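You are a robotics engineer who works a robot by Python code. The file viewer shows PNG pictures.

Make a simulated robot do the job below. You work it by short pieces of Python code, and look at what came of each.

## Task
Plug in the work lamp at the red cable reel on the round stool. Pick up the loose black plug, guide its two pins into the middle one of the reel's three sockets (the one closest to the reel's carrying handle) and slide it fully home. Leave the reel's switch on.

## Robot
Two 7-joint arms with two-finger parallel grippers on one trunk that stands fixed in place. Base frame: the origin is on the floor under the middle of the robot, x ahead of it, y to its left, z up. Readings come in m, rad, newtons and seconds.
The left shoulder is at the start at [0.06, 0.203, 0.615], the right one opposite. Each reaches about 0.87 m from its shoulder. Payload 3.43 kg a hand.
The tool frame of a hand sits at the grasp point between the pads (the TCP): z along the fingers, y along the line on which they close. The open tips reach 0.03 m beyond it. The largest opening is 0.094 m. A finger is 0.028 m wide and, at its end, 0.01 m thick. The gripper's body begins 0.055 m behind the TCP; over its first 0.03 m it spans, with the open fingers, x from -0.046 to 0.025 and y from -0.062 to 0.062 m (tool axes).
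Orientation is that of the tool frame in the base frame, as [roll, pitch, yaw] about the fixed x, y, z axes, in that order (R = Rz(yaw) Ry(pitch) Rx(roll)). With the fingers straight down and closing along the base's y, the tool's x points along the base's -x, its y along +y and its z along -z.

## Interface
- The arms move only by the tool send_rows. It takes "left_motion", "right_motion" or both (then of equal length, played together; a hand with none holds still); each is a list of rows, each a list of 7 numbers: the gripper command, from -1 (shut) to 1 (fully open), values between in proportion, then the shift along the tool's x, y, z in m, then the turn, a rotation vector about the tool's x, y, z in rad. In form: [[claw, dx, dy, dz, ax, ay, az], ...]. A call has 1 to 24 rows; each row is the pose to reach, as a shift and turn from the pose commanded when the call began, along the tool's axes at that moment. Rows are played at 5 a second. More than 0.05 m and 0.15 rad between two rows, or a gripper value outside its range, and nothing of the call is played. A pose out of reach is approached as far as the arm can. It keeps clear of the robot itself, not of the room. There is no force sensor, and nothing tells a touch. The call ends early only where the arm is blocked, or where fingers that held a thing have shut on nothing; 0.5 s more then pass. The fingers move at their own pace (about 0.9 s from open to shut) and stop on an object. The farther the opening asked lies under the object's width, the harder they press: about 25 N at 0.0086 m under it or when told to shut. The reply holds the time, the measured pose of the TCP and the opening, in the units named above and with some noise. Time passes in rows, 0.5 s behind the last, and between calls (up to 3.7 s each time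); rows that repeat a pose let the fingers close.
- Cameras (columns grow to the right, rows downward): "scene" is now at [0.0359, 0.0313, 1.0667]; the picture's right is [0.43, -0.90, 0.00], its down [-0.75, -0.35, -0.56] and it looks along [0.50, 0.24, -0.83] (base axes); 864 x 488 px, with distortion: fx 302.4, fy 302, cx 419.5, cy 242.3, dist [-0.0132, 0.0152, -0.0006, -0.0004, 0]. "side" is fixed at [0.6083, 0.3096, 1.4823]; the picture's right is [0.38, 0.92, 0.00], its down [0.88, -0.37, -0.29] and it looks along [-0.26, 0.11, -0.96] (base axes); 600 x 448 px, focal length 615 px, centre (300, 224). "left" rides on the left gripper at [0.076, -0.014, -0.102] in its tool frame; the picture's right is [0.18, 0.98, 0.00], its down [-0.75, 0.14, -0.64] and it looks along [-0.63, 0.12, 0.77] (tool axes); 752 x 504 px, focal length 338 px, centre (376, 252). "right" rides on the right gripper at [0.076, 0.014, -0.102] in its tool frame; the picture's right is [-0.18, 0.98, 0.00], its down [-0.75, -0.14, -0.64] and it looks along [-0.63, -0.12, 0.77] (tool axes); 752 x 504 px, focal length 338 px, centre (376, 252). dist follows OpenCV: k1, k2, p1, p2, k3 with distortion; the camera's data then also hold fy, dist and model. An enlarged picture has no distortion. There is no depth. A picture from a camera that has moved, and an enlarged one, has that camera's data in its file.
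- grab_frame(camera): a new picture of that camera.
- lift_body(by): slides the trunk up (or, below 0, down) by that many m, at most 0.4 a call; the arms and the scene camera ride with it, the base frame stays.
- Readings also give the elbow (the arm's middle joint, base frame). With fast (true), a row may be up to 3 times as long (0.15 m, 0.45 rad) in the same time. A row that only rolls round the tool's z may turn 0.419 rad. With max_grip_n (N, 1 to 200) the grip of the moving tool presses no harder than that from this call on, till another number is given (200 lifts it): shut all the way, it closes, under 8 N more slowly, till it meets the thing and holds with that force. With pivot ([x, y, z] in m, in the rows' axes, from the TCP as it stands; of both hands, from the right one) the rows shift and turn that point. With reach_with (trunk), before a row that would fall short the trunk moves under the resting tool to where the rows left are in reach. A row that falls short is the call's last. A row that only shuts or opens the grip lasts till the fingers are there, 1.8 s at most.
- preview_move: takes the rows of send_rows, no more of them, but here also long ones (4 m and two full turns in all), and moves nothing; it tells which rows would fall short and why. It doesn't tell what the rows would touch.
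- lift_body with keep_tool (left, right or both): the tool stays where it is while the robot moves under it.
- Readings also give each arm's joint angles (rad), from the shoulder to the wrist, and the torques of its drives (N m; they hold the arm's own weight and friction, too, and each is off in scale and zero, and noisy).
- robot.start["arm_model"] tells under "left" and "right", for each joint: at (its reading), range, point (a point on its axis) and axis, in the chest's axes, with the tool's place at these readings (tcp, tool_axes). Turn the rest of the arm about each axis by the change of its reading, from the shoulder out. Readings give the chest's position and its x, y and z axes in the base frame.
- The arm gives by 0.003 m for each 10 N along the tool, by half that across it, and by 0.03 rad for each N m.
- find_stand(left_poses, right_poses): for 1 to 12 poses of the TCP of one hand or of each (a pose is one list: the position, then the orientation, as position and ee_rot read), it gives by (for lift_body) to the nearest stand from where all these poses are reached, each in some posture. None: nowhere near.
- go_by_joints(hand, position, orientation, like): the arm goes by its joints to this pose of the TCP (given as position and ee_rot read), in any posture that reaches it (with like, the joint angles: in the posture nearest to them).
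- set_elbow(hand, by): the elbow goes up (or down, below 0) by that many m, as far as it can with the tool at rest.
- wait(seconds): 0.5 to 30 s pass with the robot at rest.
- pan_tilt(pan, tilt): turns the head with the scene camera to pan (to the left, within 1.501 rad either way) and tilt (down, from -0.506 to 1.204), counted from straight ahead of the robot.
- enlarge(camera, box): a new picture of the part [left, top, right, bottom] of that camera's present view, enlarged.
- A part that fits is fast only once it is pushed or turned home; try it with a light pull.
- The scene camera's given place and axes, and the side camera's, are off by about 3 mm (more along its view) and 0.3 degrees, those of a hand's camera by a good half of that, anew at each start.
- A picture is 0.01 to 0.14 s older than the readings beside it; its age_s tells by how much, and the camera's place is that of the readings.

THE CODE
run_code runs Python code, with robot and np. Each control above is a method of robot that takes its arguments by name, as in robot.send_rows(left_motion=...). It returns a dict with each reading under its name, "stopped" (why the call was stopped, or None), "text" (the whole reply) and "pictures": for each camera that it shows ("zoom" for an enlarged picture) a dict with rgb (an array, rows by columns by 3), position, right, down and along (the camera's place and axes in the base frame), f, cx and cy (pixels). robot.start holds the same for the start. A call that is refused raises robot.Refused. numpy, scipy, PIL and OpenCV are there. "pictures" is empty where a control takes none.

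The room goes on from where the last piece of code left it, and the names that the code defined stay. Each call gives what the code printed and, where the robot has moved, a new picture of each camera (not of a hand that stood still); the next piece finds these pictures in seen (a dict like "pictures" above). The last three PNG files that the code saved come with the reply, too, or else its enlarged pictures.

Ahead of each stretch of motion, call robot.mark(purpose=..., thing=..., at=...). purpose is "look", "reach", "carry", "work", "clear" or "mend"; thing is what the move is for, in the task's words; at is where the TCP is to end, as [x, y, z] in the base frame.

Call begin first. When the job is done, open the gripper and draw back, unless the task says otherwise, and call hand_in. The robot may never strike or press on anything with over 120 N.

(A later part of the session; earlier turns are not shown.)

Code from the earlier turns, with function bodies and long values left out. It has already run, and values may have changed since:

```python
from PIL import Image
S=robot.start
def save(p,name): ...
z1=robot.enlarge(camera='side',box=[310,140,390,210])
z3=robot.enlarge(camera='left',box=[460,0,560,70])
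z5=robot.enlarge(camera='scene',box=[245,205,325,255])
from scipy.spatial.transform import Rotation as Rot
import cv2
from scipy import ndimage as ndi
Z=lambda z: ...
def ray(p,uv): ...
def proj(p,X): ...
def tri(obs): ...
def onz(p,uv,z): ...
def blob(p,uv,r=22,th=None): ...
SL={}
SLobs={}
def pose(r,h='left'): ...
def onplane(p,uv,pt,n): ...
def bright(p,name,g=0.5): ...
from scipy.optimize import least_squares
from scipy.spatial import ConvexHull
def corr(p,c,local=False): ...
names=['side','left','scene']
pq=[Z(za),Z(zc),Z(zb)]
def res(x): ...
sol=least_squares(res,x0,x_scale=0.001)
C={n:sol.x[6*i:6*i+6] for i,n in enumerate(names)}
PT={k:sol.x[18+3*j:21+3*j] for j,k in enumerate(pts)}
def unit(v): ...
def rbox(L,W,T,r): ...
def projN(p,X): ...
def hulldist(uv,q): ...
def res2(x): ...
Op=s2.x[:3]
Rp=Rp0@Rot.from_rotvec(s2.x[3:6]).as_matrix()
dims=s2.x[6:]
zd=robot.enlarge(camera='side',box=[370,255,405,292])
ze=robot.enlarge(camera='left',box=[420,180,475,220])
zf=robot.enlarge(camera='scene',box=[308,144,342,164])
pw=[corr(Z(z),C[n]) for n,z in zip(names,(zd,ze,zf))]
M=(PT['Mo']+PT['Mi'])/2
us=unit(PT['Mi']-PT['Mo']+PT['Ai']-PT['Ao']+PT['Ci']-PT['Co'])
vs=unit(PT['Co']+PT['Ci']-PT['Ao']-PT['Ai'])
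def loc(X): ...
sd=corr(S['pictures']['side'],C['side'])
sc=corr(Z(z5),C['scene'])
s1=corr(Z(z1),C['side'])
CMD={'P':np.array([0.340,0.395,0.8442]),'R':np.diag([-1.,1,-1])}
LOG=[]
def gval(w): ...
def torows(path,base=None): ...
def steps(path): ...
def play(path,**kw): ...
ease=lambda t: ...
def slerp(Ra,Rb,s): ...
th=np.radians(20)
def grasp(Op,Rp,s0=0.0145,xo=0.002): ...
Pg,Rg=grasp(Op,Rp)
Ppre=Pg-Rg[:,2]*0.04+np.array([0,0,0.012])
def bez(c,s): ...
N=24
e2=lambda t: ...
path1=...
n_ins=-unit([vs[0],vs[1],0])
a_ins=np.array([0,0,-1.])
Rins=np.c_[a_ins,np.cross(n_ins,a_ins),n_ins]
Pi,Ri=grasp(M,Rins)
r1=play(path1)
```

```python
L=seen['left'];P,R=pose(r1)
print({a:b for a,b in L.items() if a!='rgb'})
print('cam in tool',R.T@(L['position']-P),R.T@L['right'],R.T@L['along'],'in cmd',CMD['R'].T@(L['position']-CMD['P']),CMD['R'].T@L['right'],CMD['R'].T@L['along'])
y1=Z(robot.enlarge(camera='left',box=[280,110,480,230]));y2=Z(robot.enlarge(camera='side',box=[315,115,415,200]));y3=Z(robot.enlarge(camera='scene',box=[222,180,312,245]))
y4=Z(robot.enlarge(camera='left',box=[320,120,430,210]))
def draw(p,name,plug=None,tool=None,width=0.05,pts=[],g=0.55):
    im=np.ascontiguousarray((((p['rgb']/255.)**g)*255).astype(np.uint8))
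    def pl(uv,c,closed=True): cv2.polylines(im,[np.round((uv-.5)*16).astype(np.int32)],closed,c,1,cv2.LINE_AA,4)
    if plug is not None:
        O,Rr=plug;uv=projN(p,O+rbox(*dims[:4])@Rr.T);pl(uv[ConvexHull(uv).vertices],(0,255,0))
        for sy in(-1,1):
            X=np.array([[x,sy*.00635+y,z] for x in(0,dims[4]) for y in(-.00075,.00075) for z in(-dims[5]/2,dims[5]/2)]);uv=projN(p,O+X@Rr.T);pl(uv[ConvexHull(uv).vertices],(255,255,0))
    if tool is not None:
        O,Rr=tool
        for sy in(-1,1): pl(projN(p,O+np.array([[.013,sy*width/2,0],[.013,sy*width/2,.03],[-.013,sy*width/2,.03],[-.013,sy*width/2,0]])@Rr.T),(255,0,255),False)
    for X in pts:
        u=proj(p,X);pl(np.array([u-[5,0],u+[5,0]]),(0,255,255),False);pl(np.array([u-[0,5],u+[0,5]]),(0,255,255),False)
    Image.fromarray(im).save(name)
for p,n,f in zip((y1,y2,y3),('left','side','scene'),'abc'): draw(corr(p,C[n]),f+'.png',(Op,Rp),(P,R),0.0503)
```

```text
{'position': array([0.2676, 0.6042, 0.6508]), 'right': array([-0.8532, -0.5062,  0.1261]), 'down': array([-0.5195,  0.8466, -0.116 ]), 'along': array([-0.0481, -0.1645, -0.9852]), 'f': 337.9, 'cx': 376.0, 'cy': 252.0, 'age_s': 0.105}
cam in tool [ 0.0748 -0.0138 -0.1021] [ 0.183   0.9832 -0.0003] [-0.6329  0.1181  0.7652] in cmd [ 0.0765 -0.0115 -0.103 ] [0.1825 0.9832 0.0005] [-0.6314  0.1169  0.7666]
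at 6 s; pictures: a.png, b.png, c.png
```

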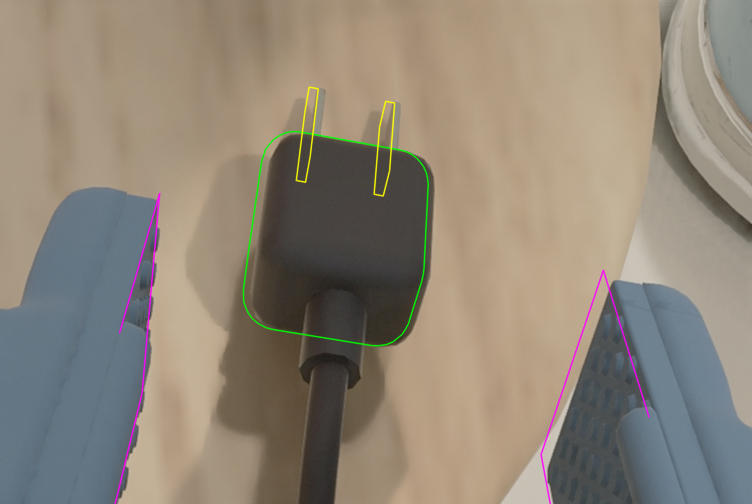

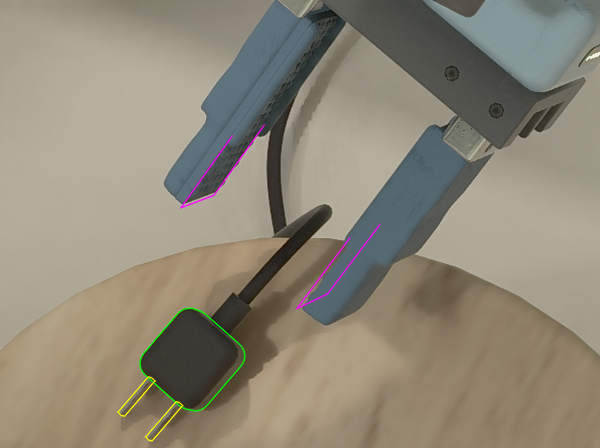

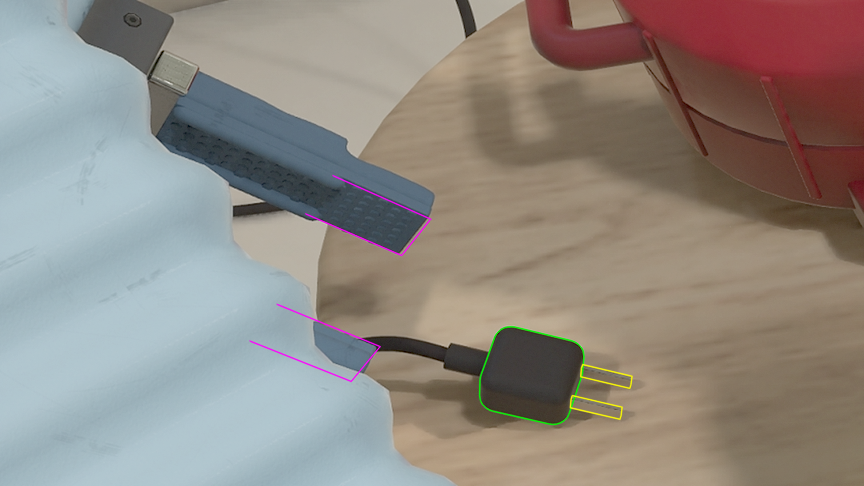

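```python
Pg2=Pg-Rg[:,1]*0.0015+np.array([0,0,-0.001])
Pa=CMD['P'].copy();N=7
path=[(bez([Pa,Pg2-Rg[:,2]*0.015,Pg2],ease(t)),Rg,gval(0.05-0.01*t)) for t in np.arange(1,N+1)/N]+[(Pg2,Rg,-1.0)]
r2=play(path)
P,R=pose(r2)
y1=Z(robot.enlarge(camera='left',box=[290,100,470,230]));y2=Z(robot.enlarge(camera='side',box=[310,150,385,210]));y3=Z(robot.enlarge(camera='scene',box=[245,205,312,248]))
for p,n,f in zip((y1,y2,y3),('left','side','scene'),'abc'): draw(corr(p,C[n]),f+'.png',(Op,Rp),(P,R),r2['left_grip_width'])
```

```text
stopped None t 8.1 P [0.2791 0.5534 0.486 ] err mm [-1.2884  1.008   1.6581] rot err [-0.0025  0.0035 -0.0023] grip 0.025
 q [0.853, 0.494, -0.527, 1.607, 0.62, 1.508, 0.379] tau [-2.36, -17.51, -0.58, -4.68, 0.28, 0.84, -0.05] chest [0.001, 0.0014, 0.6135]
at 8 s; pictures: scene, left, side, a.png, b.png, c.png
```

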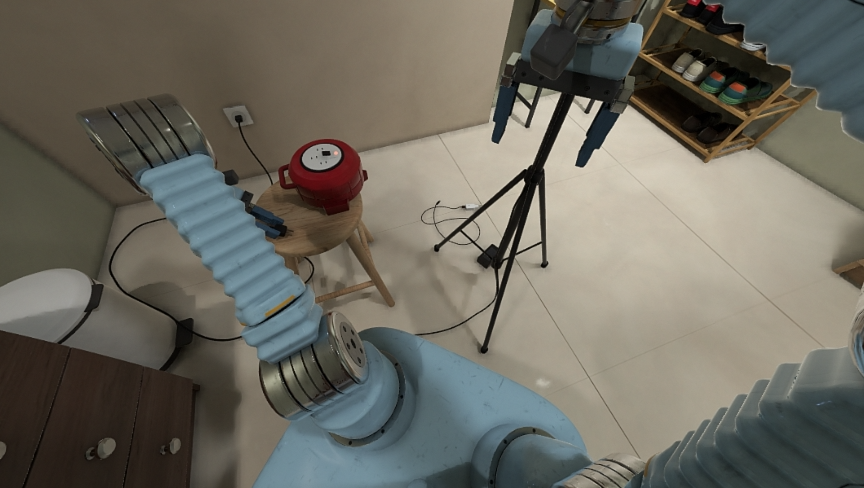

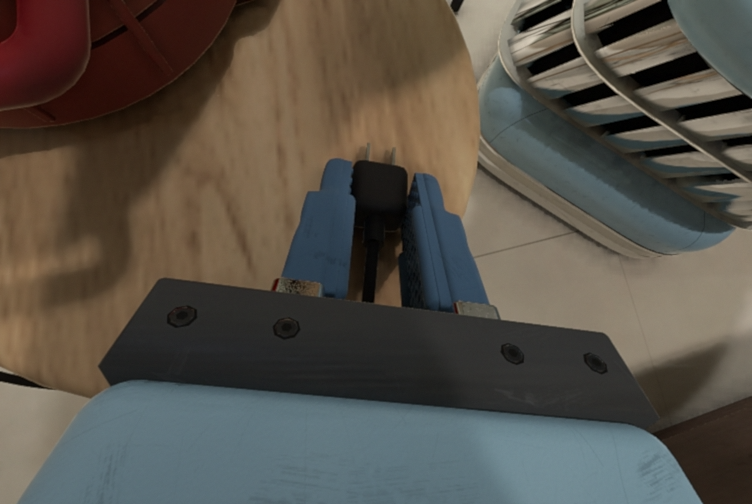

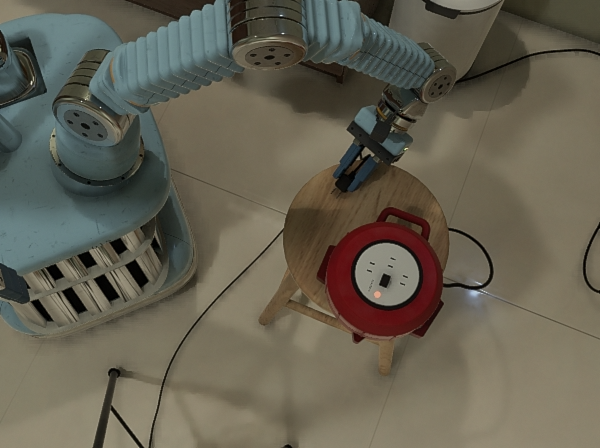

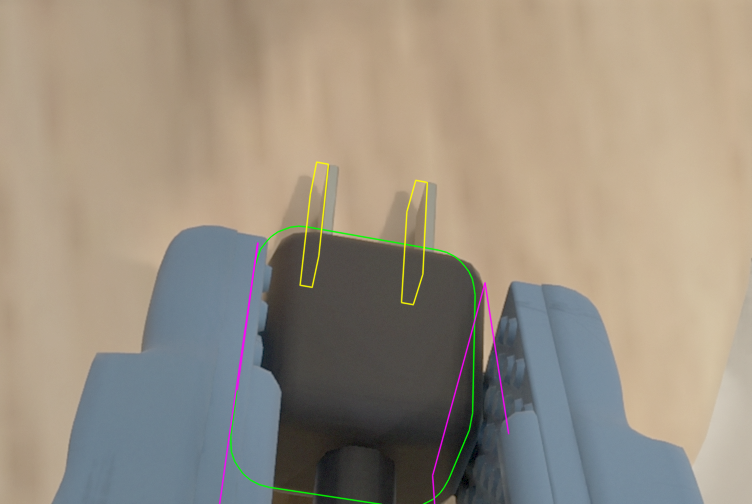

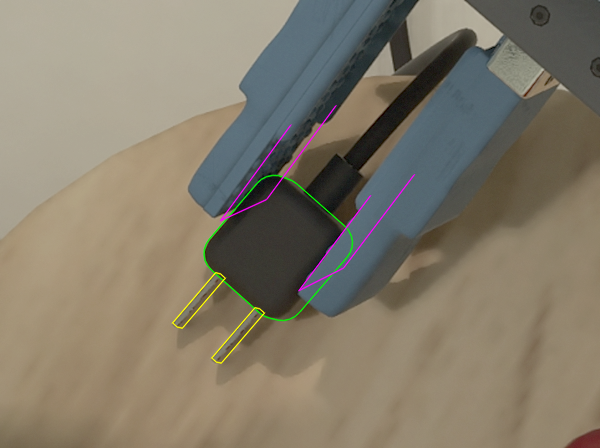

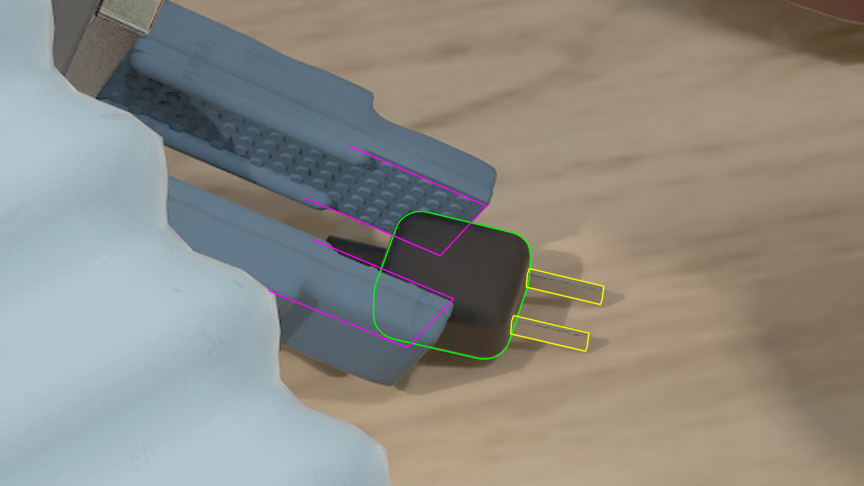

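```python
BOX=[330,125,440,209]
ref_hold=Z(robot.enlarge(camera='left',box=BOX));bright(ref_hold,'a.png',0.6)
L2=seen['left'];P2,R2=pose(r2)
print('cam in tool',R2.T@(L2['position']-P2),R2.T@L2['right'],R2.T@L2['along'],'in cmd',CMD['R'].T@(L2['position']-CMD['P']),CMD['R'].T@L2['right'],CMD['R'].T@L2['along'])
Ot=R2.T@(Op-P2);Rt=slerp(R2,Rg,0.4).T@Rp;print(Ot,Rt)
def tool_for(O,Rr): R=Rr@Rt.T;return O-R@Ot,R
Oend=M+[0,0,0.016+0.018]
Ph,Rh=tool_for(Oend,Rins)
Os=CMD['P']+CMD['R']@Ot
N=24;path=[]
for t in np.arange(1,N+1)/N:
    O=bez([Os,Os+[-0.005,0.005,0.16],Oend+[-0.04,0,0.085],Oend],ease(t))
    R=slerp(Rg,Rh,ease(np.clip((t-0.1)/0.85,0,1)));path.append((O-R@Ot,R,-1.0))
    tip=O+R@Rt[:,0]*0.016;print(np.round(tip,3),round(np.hypot(tip[0]-.478,tip[1]-.513),3))
print(steps(path));print(robot.preview_move(left_motion=torows(path))['text'])
```

```text
cam in tool [ 0.0756 -0.0126 -0.1017] [0.1861 0.9826 0.0004] [-0.6296  0.1189  0.7678] in cmd [ 0.0757 -0.0124 -0.1039] [ 0.1876  0.9823 -0.0043] [-0.6287  0.1234  0.7679]
[0.0034 0.0005 0.0451] [[ 0.3415  0.0009  0.9399]
 [-0.0023 -1.      0.0018]
 [ 0.9399 -0.0028 -0.3415]]
[0.3   0.506 0.452] 0.178
[0.3   0.507 0.458] 0.178
[0.3   0.507 0.468] 0.178
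[0.301 0.507 0.48 ] 0.177
[0.302 0.508 0.496] 0.176
[0.305 0.509 0.512] 0.173
[0.31  0.509 0.53 ] 0.168
[0.317 0.51  0.548] 0.161
[0.326 0.511 0.565] 0.152
[0.337 0.512 0.58 ] 0.141
[0.349 0.514 0.593] 0.129
[0.363 0.515 0.603] 0.115
[0.378 0.517 0.61 ] 0.1
[0.393 0.518 0.614] 0.085
[0.407 0.52  0.615] 0.072
[0.42  0.521 0.613] 0.059
[0.431 0.523 0.609] 0.048
[0.441 0.524 0.604] 0.039
[0.449 0.525 0.597] 0.032
[0.455 0.526 0.59 ] 0.026
[0.459 0.526 0.584] 0.023
[0.462 0.526 0.579] 0.021
[0.464 0.526 0.576] 0.02
[0.464 0.526 0.575] 0.019
(np.float64(0.022512551824290933), 0.12427101791580053)
every row is in reach
at 8 s; pictures: scene, side, a.png
```

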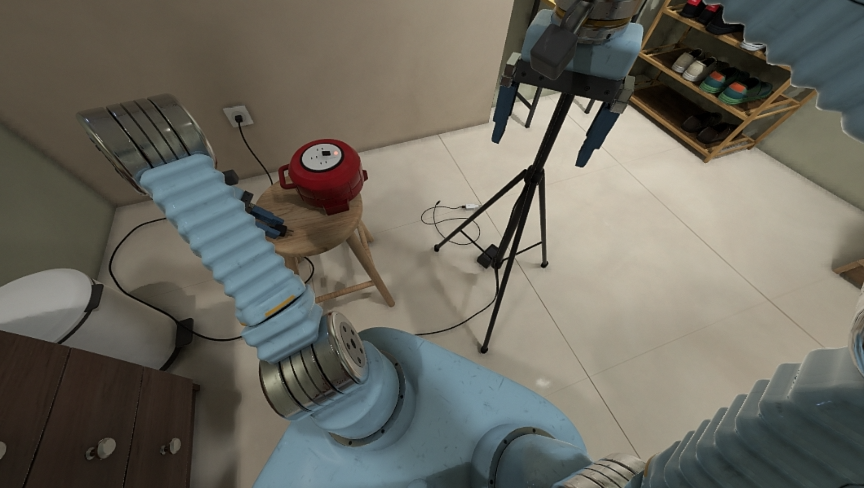

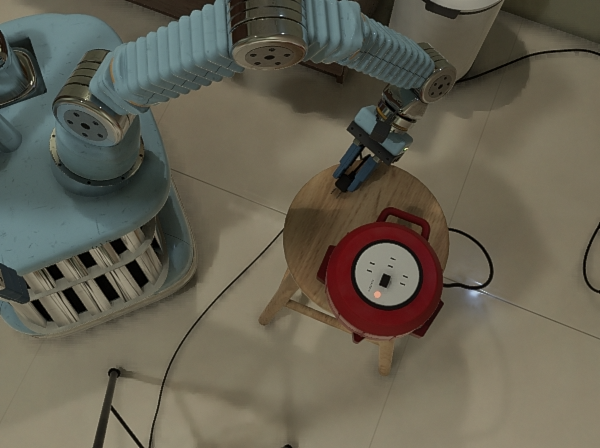

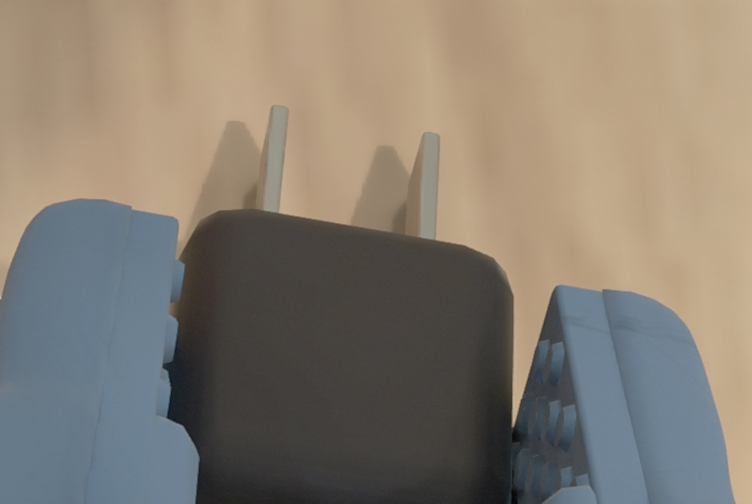

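```python
robot.mark(purpose='carry',thing="black plug to the reel's middle socket",at=[float(x) for x in Ph])
r3=play(path)
P,R=pose(r3)
y1=Z(robot.enlarge(camera='left',box=BOX));y2=Z(robot.enlarge(camera='side',box=[345,230,435,300]));y3=Z(robot.enlarge(camera='scene',box=[280,120,365,178]))
for p,n,f in zip((y1,y2,y3),('left','side','scene'),'abc'): draw(corr(p,C[n]),f+'.png',None,None,pts=[PT['Mo'],PT['Mi']],g=0.8)
```

```text
stopped None t 13.3 P [0.4553 0.5161 0.6369] err mm [-0.6637 -1.2461  2.04  ] rot err [-0.0024  0.0026  0.0013] grip 0.025
 q [0.208, 0.103, -0.278, 1.726, -0.49, 0.857, 0.508] tau [-3.47, -11.32, 2.88, -7.11, -0.21, -0.52, -0.08] chest [0.0011, 0.001, 0.6135]
at 13 s; pictures: scene, left, side, a.png, b.png, c.png
```

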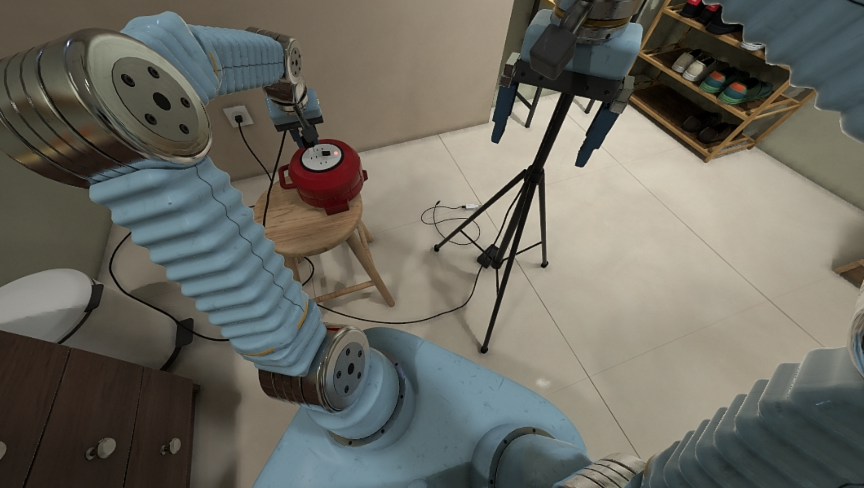

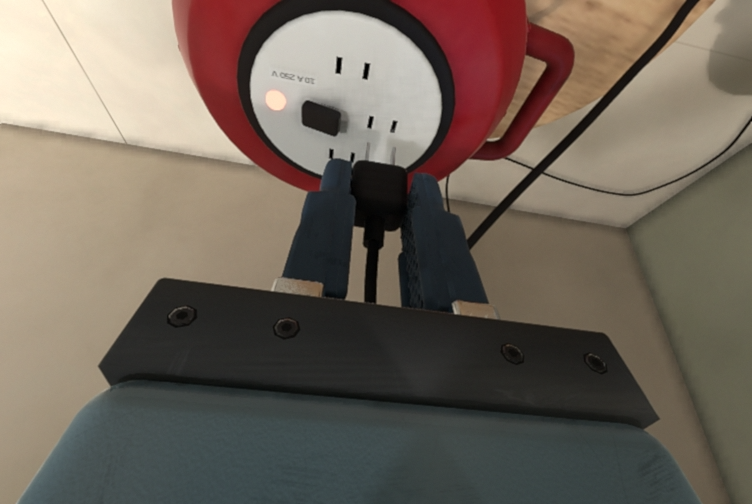

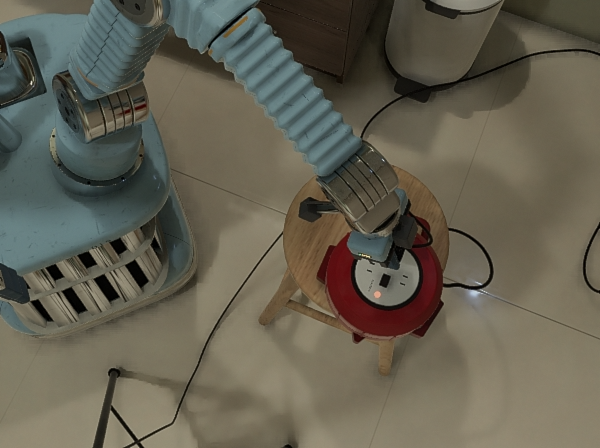

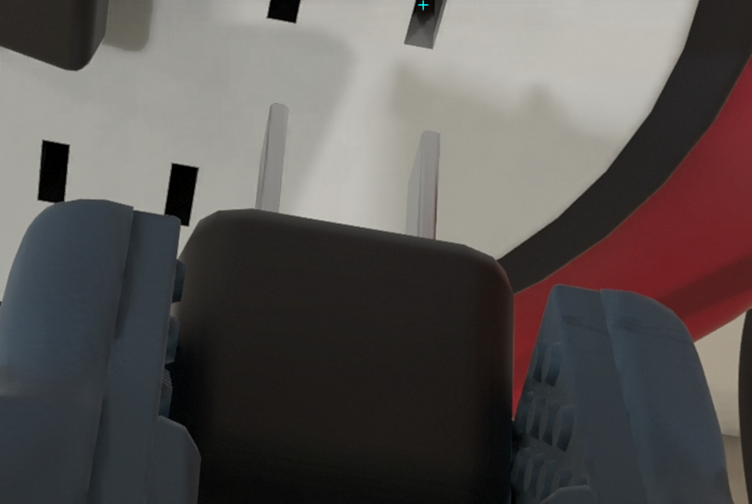

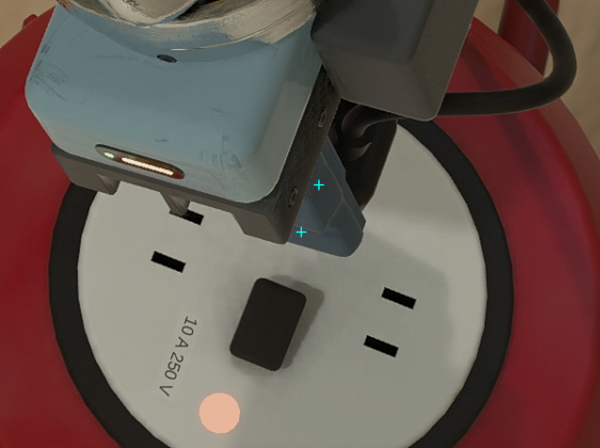

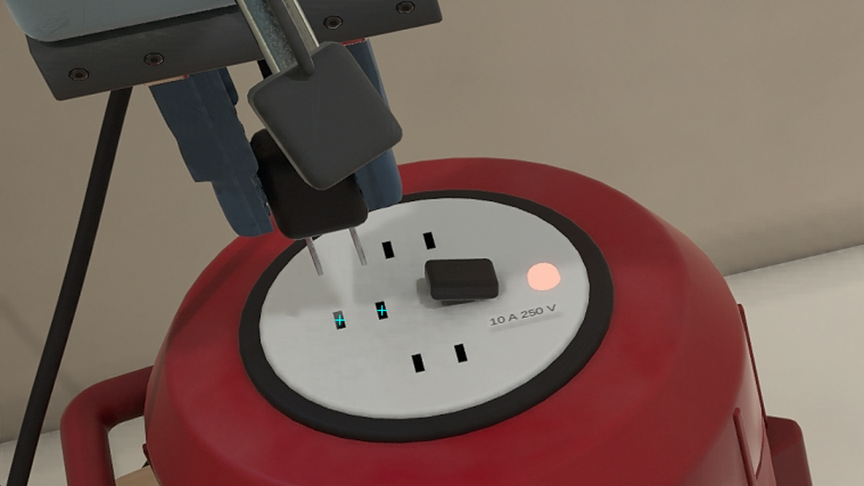

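```python
h1=Z(robot.enlarge(camera='left',box=[310,105,430,185]));h2=Z(robot.enlarge(camera='left',box=[260,45,410,145]))
h3=Z(robot.enlarge(camera='side',box=[378,244,414,280]));h4=Z(robot.enlarge(camera='scene',box=[298,138,338,163]))
draw(h1,'a.png',g=0.8);draw(h3,'b.png',g=0.5);draw(h4,'c.png',g=0.8)
L3=seen['left'];P3,R3=pose(r3)
print('cam in tool',R3.T@(L3['position']-P3),R3.T@L3['right'],R3.T@L3['along'],'in cmd',CMD['R'].T@(L3['position']-CMD['P']),CMD['R'].T@L3['right'],CMD['R'].T@L3['along'])
for p,n in ((h1,'left'),(h2,'left'),(h3,'side'),(h4,'scene')):
    q=corr(p,C[n]);print(n,{k:np.round(proj(q,PT[k]),1) for k in SL})
```

```text
cam in tool [ 0.0759 -0.0133 -0.1021] [ 0.1835  0.983  -0.0018] [-0.6316  0.1194  0.7659] in cmd [ 0.0761 -0.0139 -0.1048] [ 0.1847  0.9828 -0.003 ] [-0.6288  0.1206  0.7681]
left {'Ao': array([ 346.3, -215. ]), 'Ai': array([ 174.5, -250.8]), 'Mo': array([519.3, 131.8]), 'Mi': array([373.6, 104.3]), 'Co': array([261.8, 324.8]), 'Ci': array([129.2, 301.5])}
left {'Ao': array([527.7, 129.2]), 'Ai': array([390.2, 100.5]), 'Mo': array([666.1, 406.6]), 'Mi': array([549.5, 384.6]), 'Co': array([460.1, 561. ]), 'Ci': array([354. , 542.3])}
side {'Ao': array([  4.8, 242.6]), 'Ai': array([-30.8, 334.9]), 'Mo': array([262.1, 185.3]), 'Mi': array([227.7, 277.1]), 'Co': array([416.5, 405.7]), 'Ci': array([382.1, 499.1])}
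scene {'Ao': array([477.6, 444.4]), 'Ai': array([557.5, 425.8]), 'Mo': array([329.8, 363.6]), 'Mi': array([408.9, 345.5]), 'Co': array([421.4, 232.4]), 'Ci': array([498.5, 215.1])}
at 13 s; pictures: a.png, b.png, c.png
```

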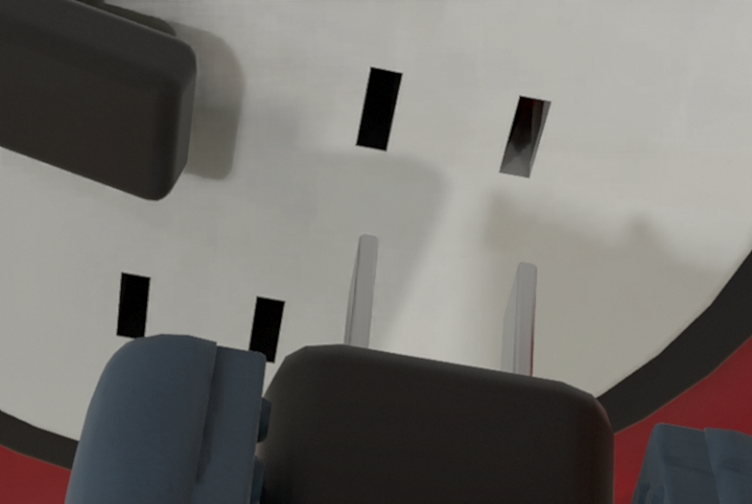

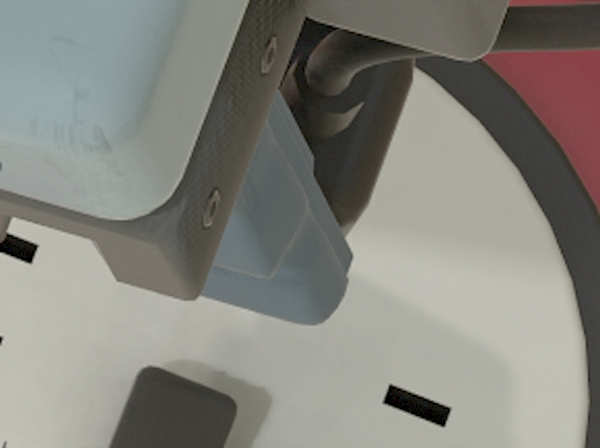

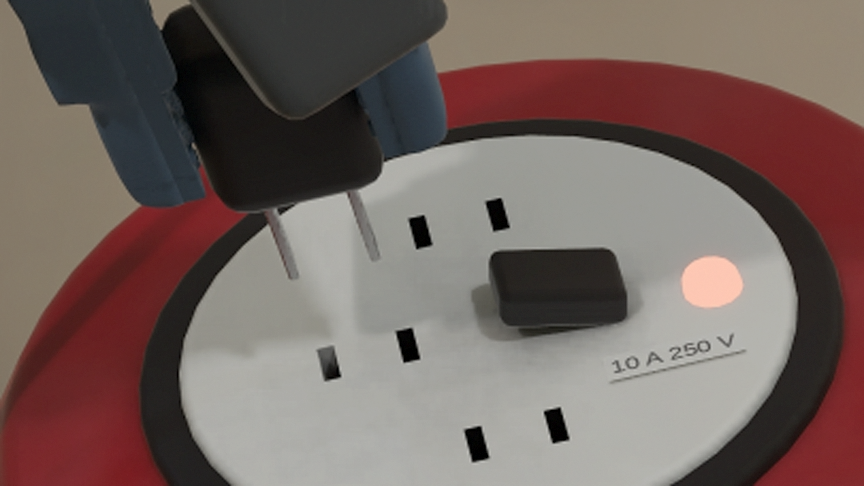

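```python
def gray(p): return ndi.gaussian_filter(p['rgb'].astype(float).mean(2),0.8)
def sil_edges(p,q,O,Rr,dm,ok=lambda uv:True,rng=14,stepp=14):
    uv=projN(q,O+rbox(*dm[:4])@Rr.T);hv=uv[ConvexHull(uv).vertices];hv=np.r_[hv,hv[:1]]
    seg=np.linalg.norm(np.diff(hv,axis=0),axis=1);cs=np.r_[0,np.cumsum(seg)];g=gray(p);out=[];cen=hv.mean(0)
    for s in np.arange(0,cs[-1],stepp):
        i=np.searchsorted(cs,s,side='right')-1;d=(hv[i+1]-hv[i])/seg[i];pt=hv[i]+d*(s-cs[i]);n=np.array([d[1],-d[0]])
        if n@(pt-cen)<0:n=-n
        if not ok(pt):continue
        ts=np.arange(-rng,rng,.25);xy=pt+ts[:,None]*n
        if xy.min()<1 or xy[:,0].max()>g.shape[1]-1 or xy[:,1].max()>g.shape[0]-1:continue
        pr=ndi.map_coordinates(g,[xy[:,1]-.5,xy[:,0]-.5],order=1);gr=ndi.gaussian_filter1d(pr,3,order=1);k=gr.argmax()
        if gr[k]>0.9 and 8<k<len(ts)-8:out.append(xy[k])
    return np.array(out)
O3=P3+R3@Ot;Rp3=R3@Rt
# (camera, time, picture, silhouette points)
SIL=[('side',0,pq[0]),('left',0,pq[1]),('scene',0,pq[2]),('left',1,y4),('left',2,ref_hold),('left',3,h1),('side',3,h3),('scene',3,h4)]
oks=[lambda u:True]*4+[lambda u:u[1]<340 and u[0]>195,lambda u:u[1]<470 and u[0]>280,lambda u:u[0]>352 and u[1]>75,lambda u:u[1]>170 and u[0]>215]
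SE=[]
for (n,t,p),ok in zip(SIL,oks):
    e=sil_edges(p,corr(p,C[n]),*((Op,Rp) if t<3 else (O3,Rp3)),dims,ok);SE.append(e);print(n,t,len(e))
# pin tip centres of the narrow (n side) face: (w=-1, w=+1)
TIP=[('side',0,pq[0],[(116,346),(180,403)],2),('left',0,pq[1],[(62,243),(69,378)],2),('scene',0,pq[2],[(561,317),(583,254)],2),
     ('left',2,ref_hold,[(431.3,134),(279.8,107)],1),('left',3,h1,[(527,265),(369,237)],1),('scene',3,h4,[(294.5,279),(376.5,260.5)],1)]
BASE=[('side',0,pq[0],[(183,264),(246,322)],2),('left',0,pq[1],[(212,215),(214,353)],2),('scene',0,pq[2],[(458,294),(481,231)],2),('left',2,ref_hold,[(427.8,236),(270.8,209)],1),('scene',3,h4,[(270.5,212),(353.5,193)],1)]
SLO=[(n,0,p,k,uv) for k,o in SLobs.items() for n,(p,uv) in zip(names,o) if k!='Mo']
for n,p,d in (('left',h1,{'Mi':(379,109),'Ci':(134,305),'Co':(267,329)}),('left',h2,{'Ao':(532,133),'Ai':(395,104)}),('side',h3,{'Co':(417,405)}),('scene',h4,{'Ao':(477,444),'Ai':(556,425),'Mi':(408,345),'Co':(421,232),'Ci':(498,215)})):
    for k,uv in d.items():
        b=blob(p,uv,r=48) if not(p is h1 and k in('Ci','Co')) else None
        if b is not None: SLO.append((n,3,p,k,b));print(n,k,b)
SLO+=[('left',3,h1,'Mo',np.mean([(520,96),(551,101),(529.5,177.5),(499.5,172)],0)),('left',3,h1,'Ci',np.mean([(121.5,273),(150,278),(145,338.5),(117,334)],0)),('left',3,h1,'Co',np.mean([(257,296.5),(285,301.5),(274.5,362),(247.5,357.5)],0))]
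def camT(q): return q['position'],np.c_[q['right'],q['down'],q['along']]
c2o,c2R=camT(corr(ref_hold,C['left']));Oc0=c2R.T@(Op-c2o);Rc0=c2R.T@Rp
def slots(x):
    u=np.array([np.cos(x[3]),np.sin(x[3]),0]);v=np.array([-u[1],u[0],0]);m=x[:3]
    return {a+b:m+du*u+dv*v+s*.00635*u for a,du,dv in(('M',0,0),('A',x[4],-x[5]),('C',x[4],x[5])) for b,s in(('i',1),('o',-1))},u,v
def unpack(x):
    Cm={n:x[6*i:6*i+6] for i,n in enumerate(names)};Ct={('left',t):x[18+6*t:24+6*t] for t in range(4)};Ct[('scene',3)]=x[42:48]
    cam=lambda n,t,p:corr(p,Cm[n]+Ct.get((n,t),0))
    pl={0:(x[54:57],Rp@Rot.from_rotvec(x[57:60]).as_matrix())};pl[1]=pl[0]
    Rc=Rc0@Rot.from_rotvec(x[63:66]).as_matrix()
    for t,p in((2,ref_hold),(3,h1)):
        o,Rr=camT(cam('left',t,p));pl[t]=(o+Rr@x[60:63],Rr@Rc)
    return Cm,Ct,cam,pl,x[66:],(x[60:63],Rc)
def resB(x,parts=False):
    Cm,Ct,cam,pl,dm,_=unpack(x);r=[];sl,u,v=slots(x[48:54]);out={}
    for n in names:
        s=0.55 if n=='left' else 1
        r+=list(Cm[n][:3]/(np.array([.0017,.0017,.003])*s))+list(Cm[n][3:]/(0.0035*s))
    for k,c in Ct.items(): r+=list(c[:3]/(.0005 if k[0]=='left' else .0002))+list(c[3:]/(.0015 if k[0]=='left' else .0004))
    r+=list((pl[2][0]-pl[0][0])/.0003)+list(Rot.from_matrix(pl[2][1]@pl[0][1].T).as_rotvec()/.012);out['prior']=r;r=[]
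    for n,t,p,k,uv in SLO: r+=list((proj(cam(n,t,p),sl[k])-uv)/0.4)
    out['slot']=r;r=[];B=rbox(*dm[:4])
    for (n,t,p),e in zip(SIL,SE):
        if len(e): r+=list(hulldist(projN(cam(n,t,p),pl[t][0]+B@pl[t][1].T),e)/2.5)
    out['sil']=r;r=[]
    for n,t,p,uvs,s in TIP:
        for sy,uv in zip((-1,1),uvs): r+=list((proj(cam(n,t,p),pl[t][0]+pl[t][1]@[dm[4],sy*.00635,dm[5]/2])-uv)/s)
    for n,t,p,uvs,s in BASE:
        q=cam(n,t,p)
        for sy,uv in zip((-1,1),uvs):
            tt=proj(q,pl[t][0]+pl[t][1]@[dm[4],sy*.00635,dm[5]/2]);b=proj(q,pl[t][0]+pl[t][1]@[0,sy*.00635,dm[5]/2]);d=unit(tt-b);e=np.array(uv)-b;r.append((d[0]*e[1]-d[1]*e[0])/s)
    out['pin']=r
    return out if parts else np.concatenate(list(out.values()))
x0=np.r_[sol.x[:18],np.zeros(30),M,np.arctan2(us[1],us[0]),0.019,0.027,Op,0,0,0,Oc0,0,0,0,dims[:6]]
sB=least_squares(resB,x0,x_scale=0.001,loss='soft_l1',max_nfev=25,diff_step=None)
Cm,Ct,cam,pl,dm,(Oc,Rc)=unpack(sB.x);sl,u,v=slots(sB.x[48:54]);Mb=sB.x[48:51]
print({k:np.round(np.std(a),2) for k,a in resB(sB.x,True).items()});print(Cm,Ct);print('dims',dm,'plate',sB.x[48:54])
Bs=np.c_[u,v,[0,0,1]]
def rel(x):
    _,_,_,pl,dm,_=unpack(x);sl,u,v=slots(x[48:54]);Bs=np.c_[u,v,[0,0,1]];O,Rr=pl[3]
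    return np.r_[Bs.T@(O+Rr[:,0]*dm[4]-x[48:51])*1000,Bs.T@Rot.from_matrix(Rr@np.c_[[0,0,-1],u,-v].T).as_rotvec()]
J=np.array([(rel(sB.x+1e-6*e)-rel(sB.x))/1e-6 for e in np.eye(len(x0))]).T
print('tip offset',rel(sB.x),'sd',np.sqrt(np.diag(J@np.linalg.inv(sB.jac.T@sB.jac)@J.T)))
```

```text
side 0 36
left 0 72
scene 0 46
left 1 51
left 2 22
left 3 27
side 3 11
scene 3 13
left Mi [378.9605 108.9421]
left Ao [532.9532 132.4287]
left Ai [395.3425 103.7346]
side Co [417.1355 405.7979]
scene Ao [476.6975 444.133 ]
scene Ai [556.6386 425.5835]
scene Mi [407.938  345.3017]
scene Co [420.4388 232.1783]
scene Ci [497.5487 214.8339]
{'prior': np.float64(0.54), 'slot': np.float64(0.38), 'sil': np.float64(0.88), 'pin': np.float64(0.63)}
{'side': array([ 0.0015,  0.    , -0.0022,  0.0016,  0.0017, -0.0013]), 'left': array([-0.0017, -0.    , -0.0002, -0.0004, -0.    , -0.0002]), 'scene': array([ 0.0001,  0.0017, -0.0044,  0.003 ,  0.0005,  0.0007])} {('left', 0): array([-0.0001,  0.0003, -0.0009, -0.0006,  0.0003,  0.0003]), ('left', 1): array([-0.    ,  0.0002,  0.0001, -0.0003, -0.0001, -0.    ]), ('left', 2): array([-0.0001, -0.0001,  0.0001,  0.0002, -0.0002,  0.    ]), ('left', 3): array([ 0.    , -0.0003,  0.0003,  0.0004, -0.0001, -0.0005]), ('scene', 3): array([ 0.    ,  0.    , -0.    , -0.    ,  0.0001,  0.    ])}
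dims [0.0278 0.026  0.0202 0.0051 0.0159 0.0072] plate [ 0.4648  0.5262  0.5572 -0.7829  0.0191  0.0271]
tip offset [ 0.0401 -0.3928 20.1385  0.0192  0.0013  0.0061] sd [0.0705 0.4577 0.2497 0.0128 0.004  0.0067]
at 13 s; pictures: none, as the robot has not moved
```

```python
q=cam('scene',0,pq[2]);O,Rr=pl[0]
print('px per mm along n',proj(q,O+Rr@[.016,-.00635,0])-proj(q,O+Rr@[.016,-.00635,.001]))
def resB2(x): return np.r_[resB(x),(x[71]-.0063)/.0001*np.ones(4)/2]
sB=least_squares(resB2,sB.x,x_scale=0.001,loss='soft_l1',max_nfev=25)
Cm,Ct,cam,pl,dm,(Oc,Rc)=unpack(sB.x);sl,u,v=slots(sB.x[48:54]);Mb=sB.x[48:51];Bs=np.c_[u,v,[0,0,1]]
print({k:np.round(np.std(a),2) for k,a in resB(sB.x,True).items()},dm,Mb,rel(sB.x))
dims=np.r_[dm,0.04]
draw(cam('scene',0,pq[2]),'a.png',pl[0]);draw(cam('side',3,h3),'b.png',pl[3],pts=[pl[3][0]-pl[3][1][:,0]*.04]);draw(cam('left',3,h1),'c.png',pl[3],pts=list(sl.values()),g=.8)
```

```text
px per mm along n [-0.4833  3.2271]
{'prior': np.float64(0.53), 'slot': np.float64(0.38), 'sil': np.float64(0.88), 'pin': np.float64(0.66)} [0.0278 0.026  0.02   0.0051 0.0159 0.0063] [0.4648 0.5262 0.5572] [ 0.0422 -0.8872 20.1149  0.0044  0.0015  0.0064]
at 13 s; pictures: a.png, b.png, c.png
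```

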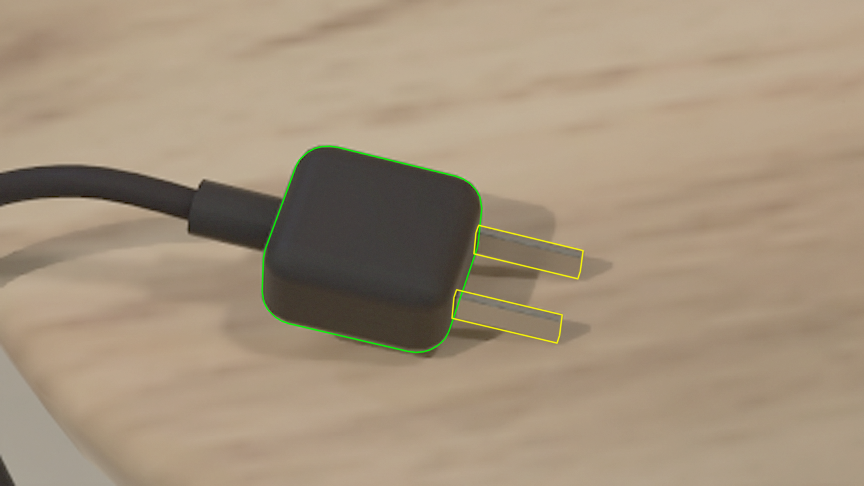

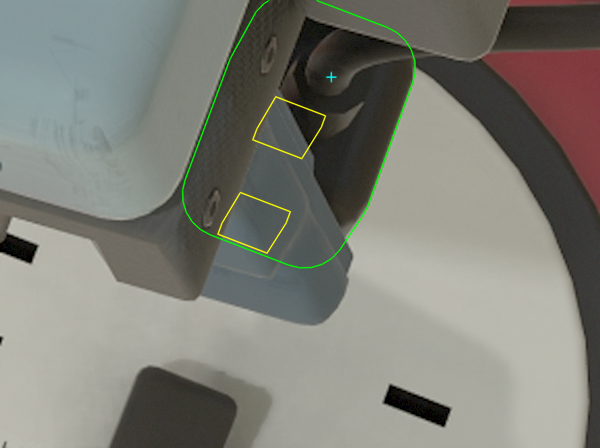

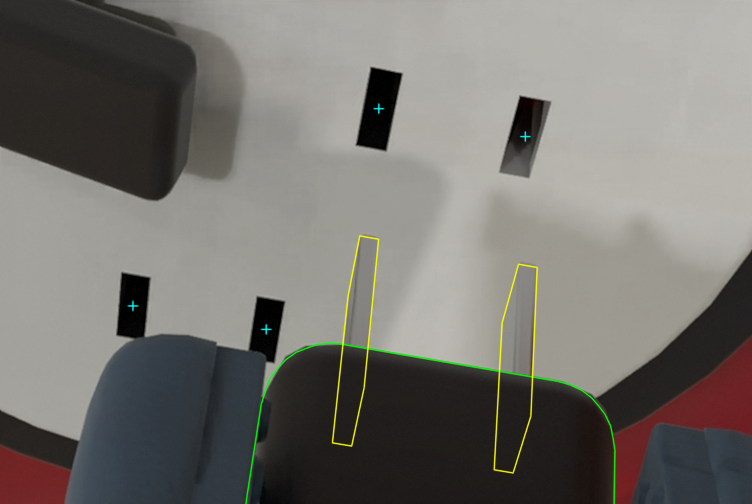

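```python
tipT=CMD['R'].T@(pl[3][0]+pl[3][1][:,0]*dm[4]-P3);print(tipT)
def nudge(d_mm,rot=(0,0,0),N=5,g=-1.0,lat_first=True):
    t0=CMD['P']+CMD['R']@tipT;out=[]
    for t in np.arange(1,N+1)/N:
        s=ease(t);sl_=ease(min(1,t*1.4)) if lat_first else s
        R=Rot.from_rotvec(Bs@np.array(rot)*sl_).as_matrix()@CMD['R']
        out.append((t0+Bs@(np.array(d_mm)*[sl_,sl_,s])/1000-R@tipT,R,g))
    return out
path=nudge([-0.04,0.85,-17.8],[-0.004,-0.0015,-0.005],6)
robot.mark(purpose='carry',thing="plug's two pins to the middle socket",at=[float(x) for x in path[-1][0]])
r4=play(path)
def measure(show=True):
    a=Z(robot.enlarge(camera='left',box=[310,115,430,195]));b=Z(robot.enlarge(camera='left',box=[275,65,425,165]))
    obs=[]
    for p,ks in((b,('Ao','Ai')),):
        for k in ks: obs.append((p,k,blob(p,proj(corr(p,Cm['left']),sl[k]),r=48)))
    return a,b,obs
a,b,obs=measure();print([(k,uv,proj(corr(p,Cm['left']),sl[k])) for p,k,uv in obs])
s_=Z(robot.enlarge(camera='side',box=[378,244,414,280]));c_=Z(robot.enlarge(camera='scene',box=[298,138,338,163]))
draw(a,'a.png',g=.8);draw(s_,'b.png',g=.5);draw(c_,'c.png',g=.8)
```

```text
[0.0082 0.0002 0.0604]
stopped None t 14.6 P [0.4562 0.5172 0.6193] err mm [-0.3931 -1.0532  2.1882] rot err [-0.0013  0.0037 -0.0017] grip 0.025
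 q [0.222, 0.122, -0.284, 1.752, -0.487, 0.806, 0.499] tau [-3.22, -11.21, 2.45, -7.02, -0.15, -0.49, -0.08] chest [0.0011, 0.001, 0.6135]
[('Ao', array([431.0797, 146.842 ]), array([434.299 , 161.3472])), ('Ai', array([284.4592, 119.1438]), array([288.2163, 133.2889]))]
at 15 s; pictures: scene, left, side, a.png, b.png, c.png
```

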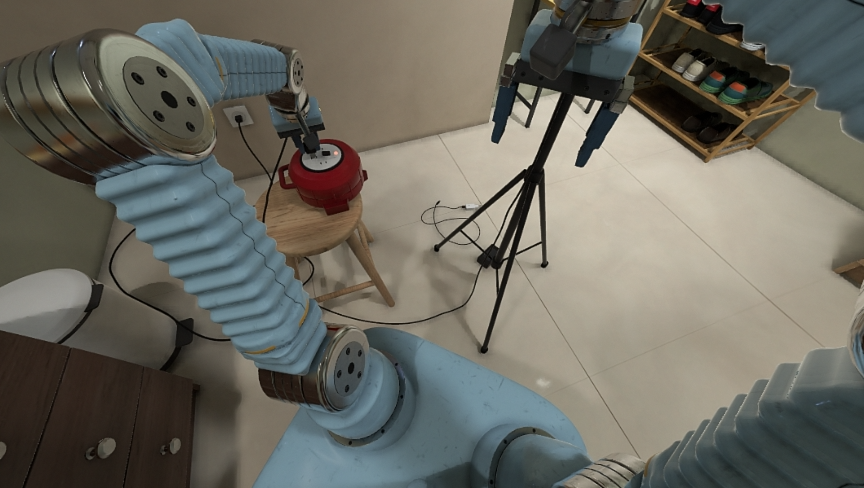

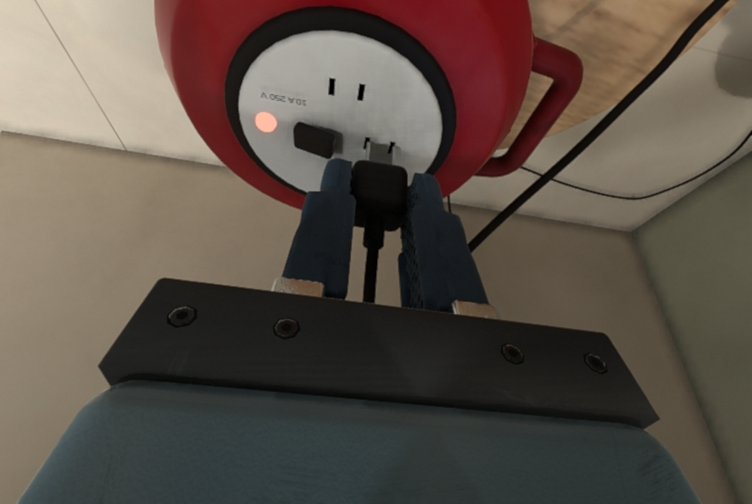

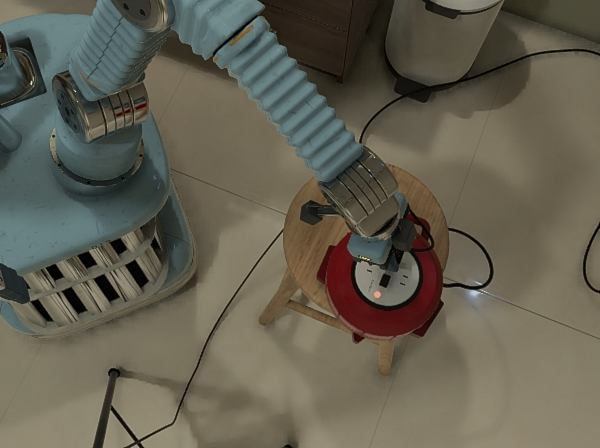

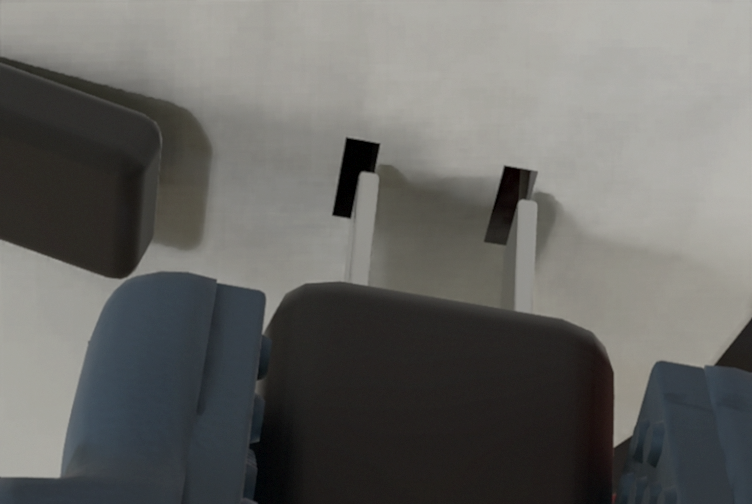

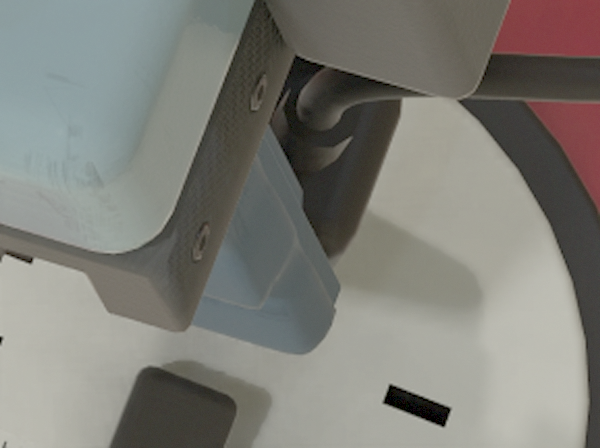

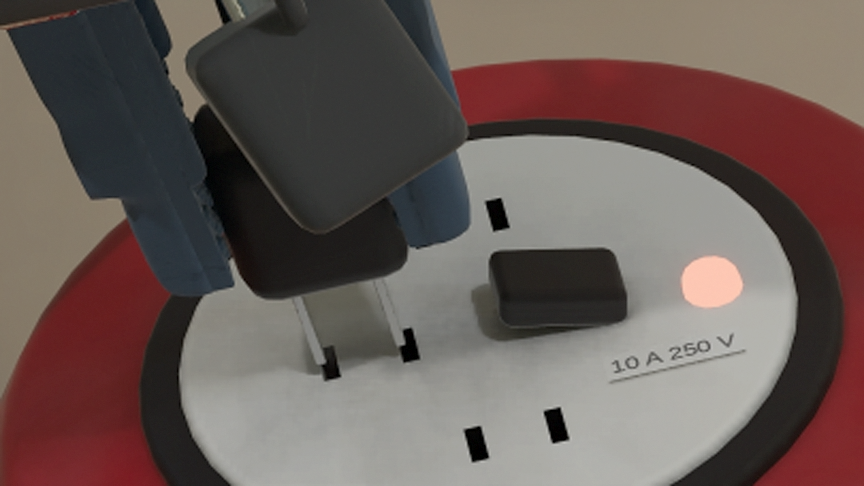

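```python
# slot size from the previous hand view
q=cam('left',3,h1)
cs=np.array([Bs.T@(onz(q,uv,Mb[2])-sl['Mi']) for uv in [(371,67),(403,73),(386.5,151),(356,145.5)]])*1000;print(cs)
hw,hl=np.abs(cs[:,0]).mean()/1000,np.abs(cs[:,1]).mean()/1000
def corner(k,su,sv): return sl[k]+u*su*hw+v*sv*hl
def solve(a,hobs,s_=None,c_=None,ctips=None,sok=lambda u:u[0]>340 and u[1]>110):
    def plug(x):
        o,Rr=camT(corr(a,Cm['left']+x));return o+Rr@Oc,Rr@Rc
    es=None
    def f(x):
        r=list(x[:3]/.001)+list(x[3:]/.002)
        for p,X,uv,s in hobs: r+=list((proj(corr(p,Cm['left']+x),X)-uv)/s)
        O,Rr=plug(x)
        if es is not None and len(es): r+=list(hulldist(projN(cam('side',3,s_),O+rbox(*dm[:4])@Rr.T),es)/2.5)
        if ctips:
            c2=dict(c_);c2.update({k:h4[k] for k in('position','right','down','along')})
            for sy,uv in zip((-1,1),ctips): r+=list(proj(cam('scene',3,c2),O+Rr@[dm[4],sy*.00635,dm[5]/2])-uv)
        return np.array(r)
    s=least_squares(f,np.zeros(6),x_scale=.001)
    if s_ is not None:
        es=sil_edges(s_,cam('side',3,s_),*plug(s.x),dm,sok);s=least_squares(f,s.x,x_scale=.001,loss='soft_l1')
    O,Rr=plug(s.x);print('tip',Bs.T@(O+Rr[:,0]*dm[4]-Mb)*1000,'rot',Bs.T@Rot.from_matrix(Rr@np.c_[[0,0,-1],u,-v].T).as_rotvec(),'res',np.round(s.fun,1))
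    return s.x,(O,Rr)
hobs=[(p,sl[k],uv,.4) for p,k,uv in obs]+[(a,corner('Mi',1,-1),(346.5,138),1),(a,corner('Mi',-1,-1),(380.5,143.5),1),(a,corner('Mi',1,1),(332.5,215),1),(a,corner('Mo',1,-1),(504.5,165.5),1),(a,corner('Mo',-1,-1),(537.5,171),1),(a,corner('Mo',1,1),(484,241),1)]
x4,pl4=solve(a,hobs,s_,c_,[(322,364),(403.5,346)])
print([proj(corr(a,Cm['left']+x4),pl4[0]+pl4[1]@[dm[4],sy*.00635,dm[5]/2]) for sy in(-1,1)])
```

```text
[[ 1.3095 -3.9259  0.    ]
 [-1.3885 -3.9414  0.    ]
 [-1.3614  4.1541  0.    ]
 [ 1.3075  4.1775  0.    ]]
tip [-0.681 -0.943  3.679] rot [ 0.0131  0.0083 -0.0065] res [ 0.1 -0.7 -0.6 -6.5 -1.3  3.7  0.2 -2.2  0.4 -0.2 -0.1  1.6 -0.6  1.8  0.4  1.1 -0.5  0.7 -0.6  0.8  0.4  0.1 -0.9 -1.6 -2.  -1. ]
[array([527.8766, 203.2426]), array([369.1874, 174.9409])]
at 15 s; pictures: none, as the robot has not moved
```

```python
a_old,b_old,obs_old=a,b,obs
a,b,obs=measure();print([(k,uv,proj(corr(p,Cm['left']),sl[k])) for p,k,uv in obs])
print(a['position'],a_old['position'],a['along'],a_old['along'],a['age_s'])
L=a;P,R=pose(r4)
print('cam in tool',R.T@(L['position']-P),R.T@L['right'],R.T@L['along'],'in cmd',CMD['R'].T@(L['position']-CMD['P']),CMD['R'].T@L['right'],CMD['R'].T@L['along'])
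s_=Z(robot.enlarge(camera='side',box=[378,244,414,280]));c_=Z(robot.enlarge(camera='scene',box=[298,138,338,163]))
draw(corr(a,Cm['left']+x4),'a.png',pl4,g=.8);draw(cam('side',3,s_),'b.png',pl4,g=.5);draw(c_,'c.png',g=.8)
```

```text
[('Ao', array([431.1003, 146.8497]), array([434.299 , 161.3472])), ('Ai', array([284.4592, 119.1438]), array([288.2163, 133.2889]))]
[0.3891 0.4319 0.6896] [0.3891 0.4319 0.6896] [ 0.5182  0.6863 -0.5103] [ 0.5182  0.6863 -0.5103] 0.091
cam in tool [ 0.078  -0.0129 -0.1023] [ 0.1842  0.9829 -0.001 ] [-0.6317  0.1193  0.766 ] in cmd [ 0.0779 -0.0133 -0.105 ] [ 0.1821  0.9833 -0.0026] [-0.6293  0.1187  0.768 ]
at 15 s; pictures: a.png, b.png, c.png
```

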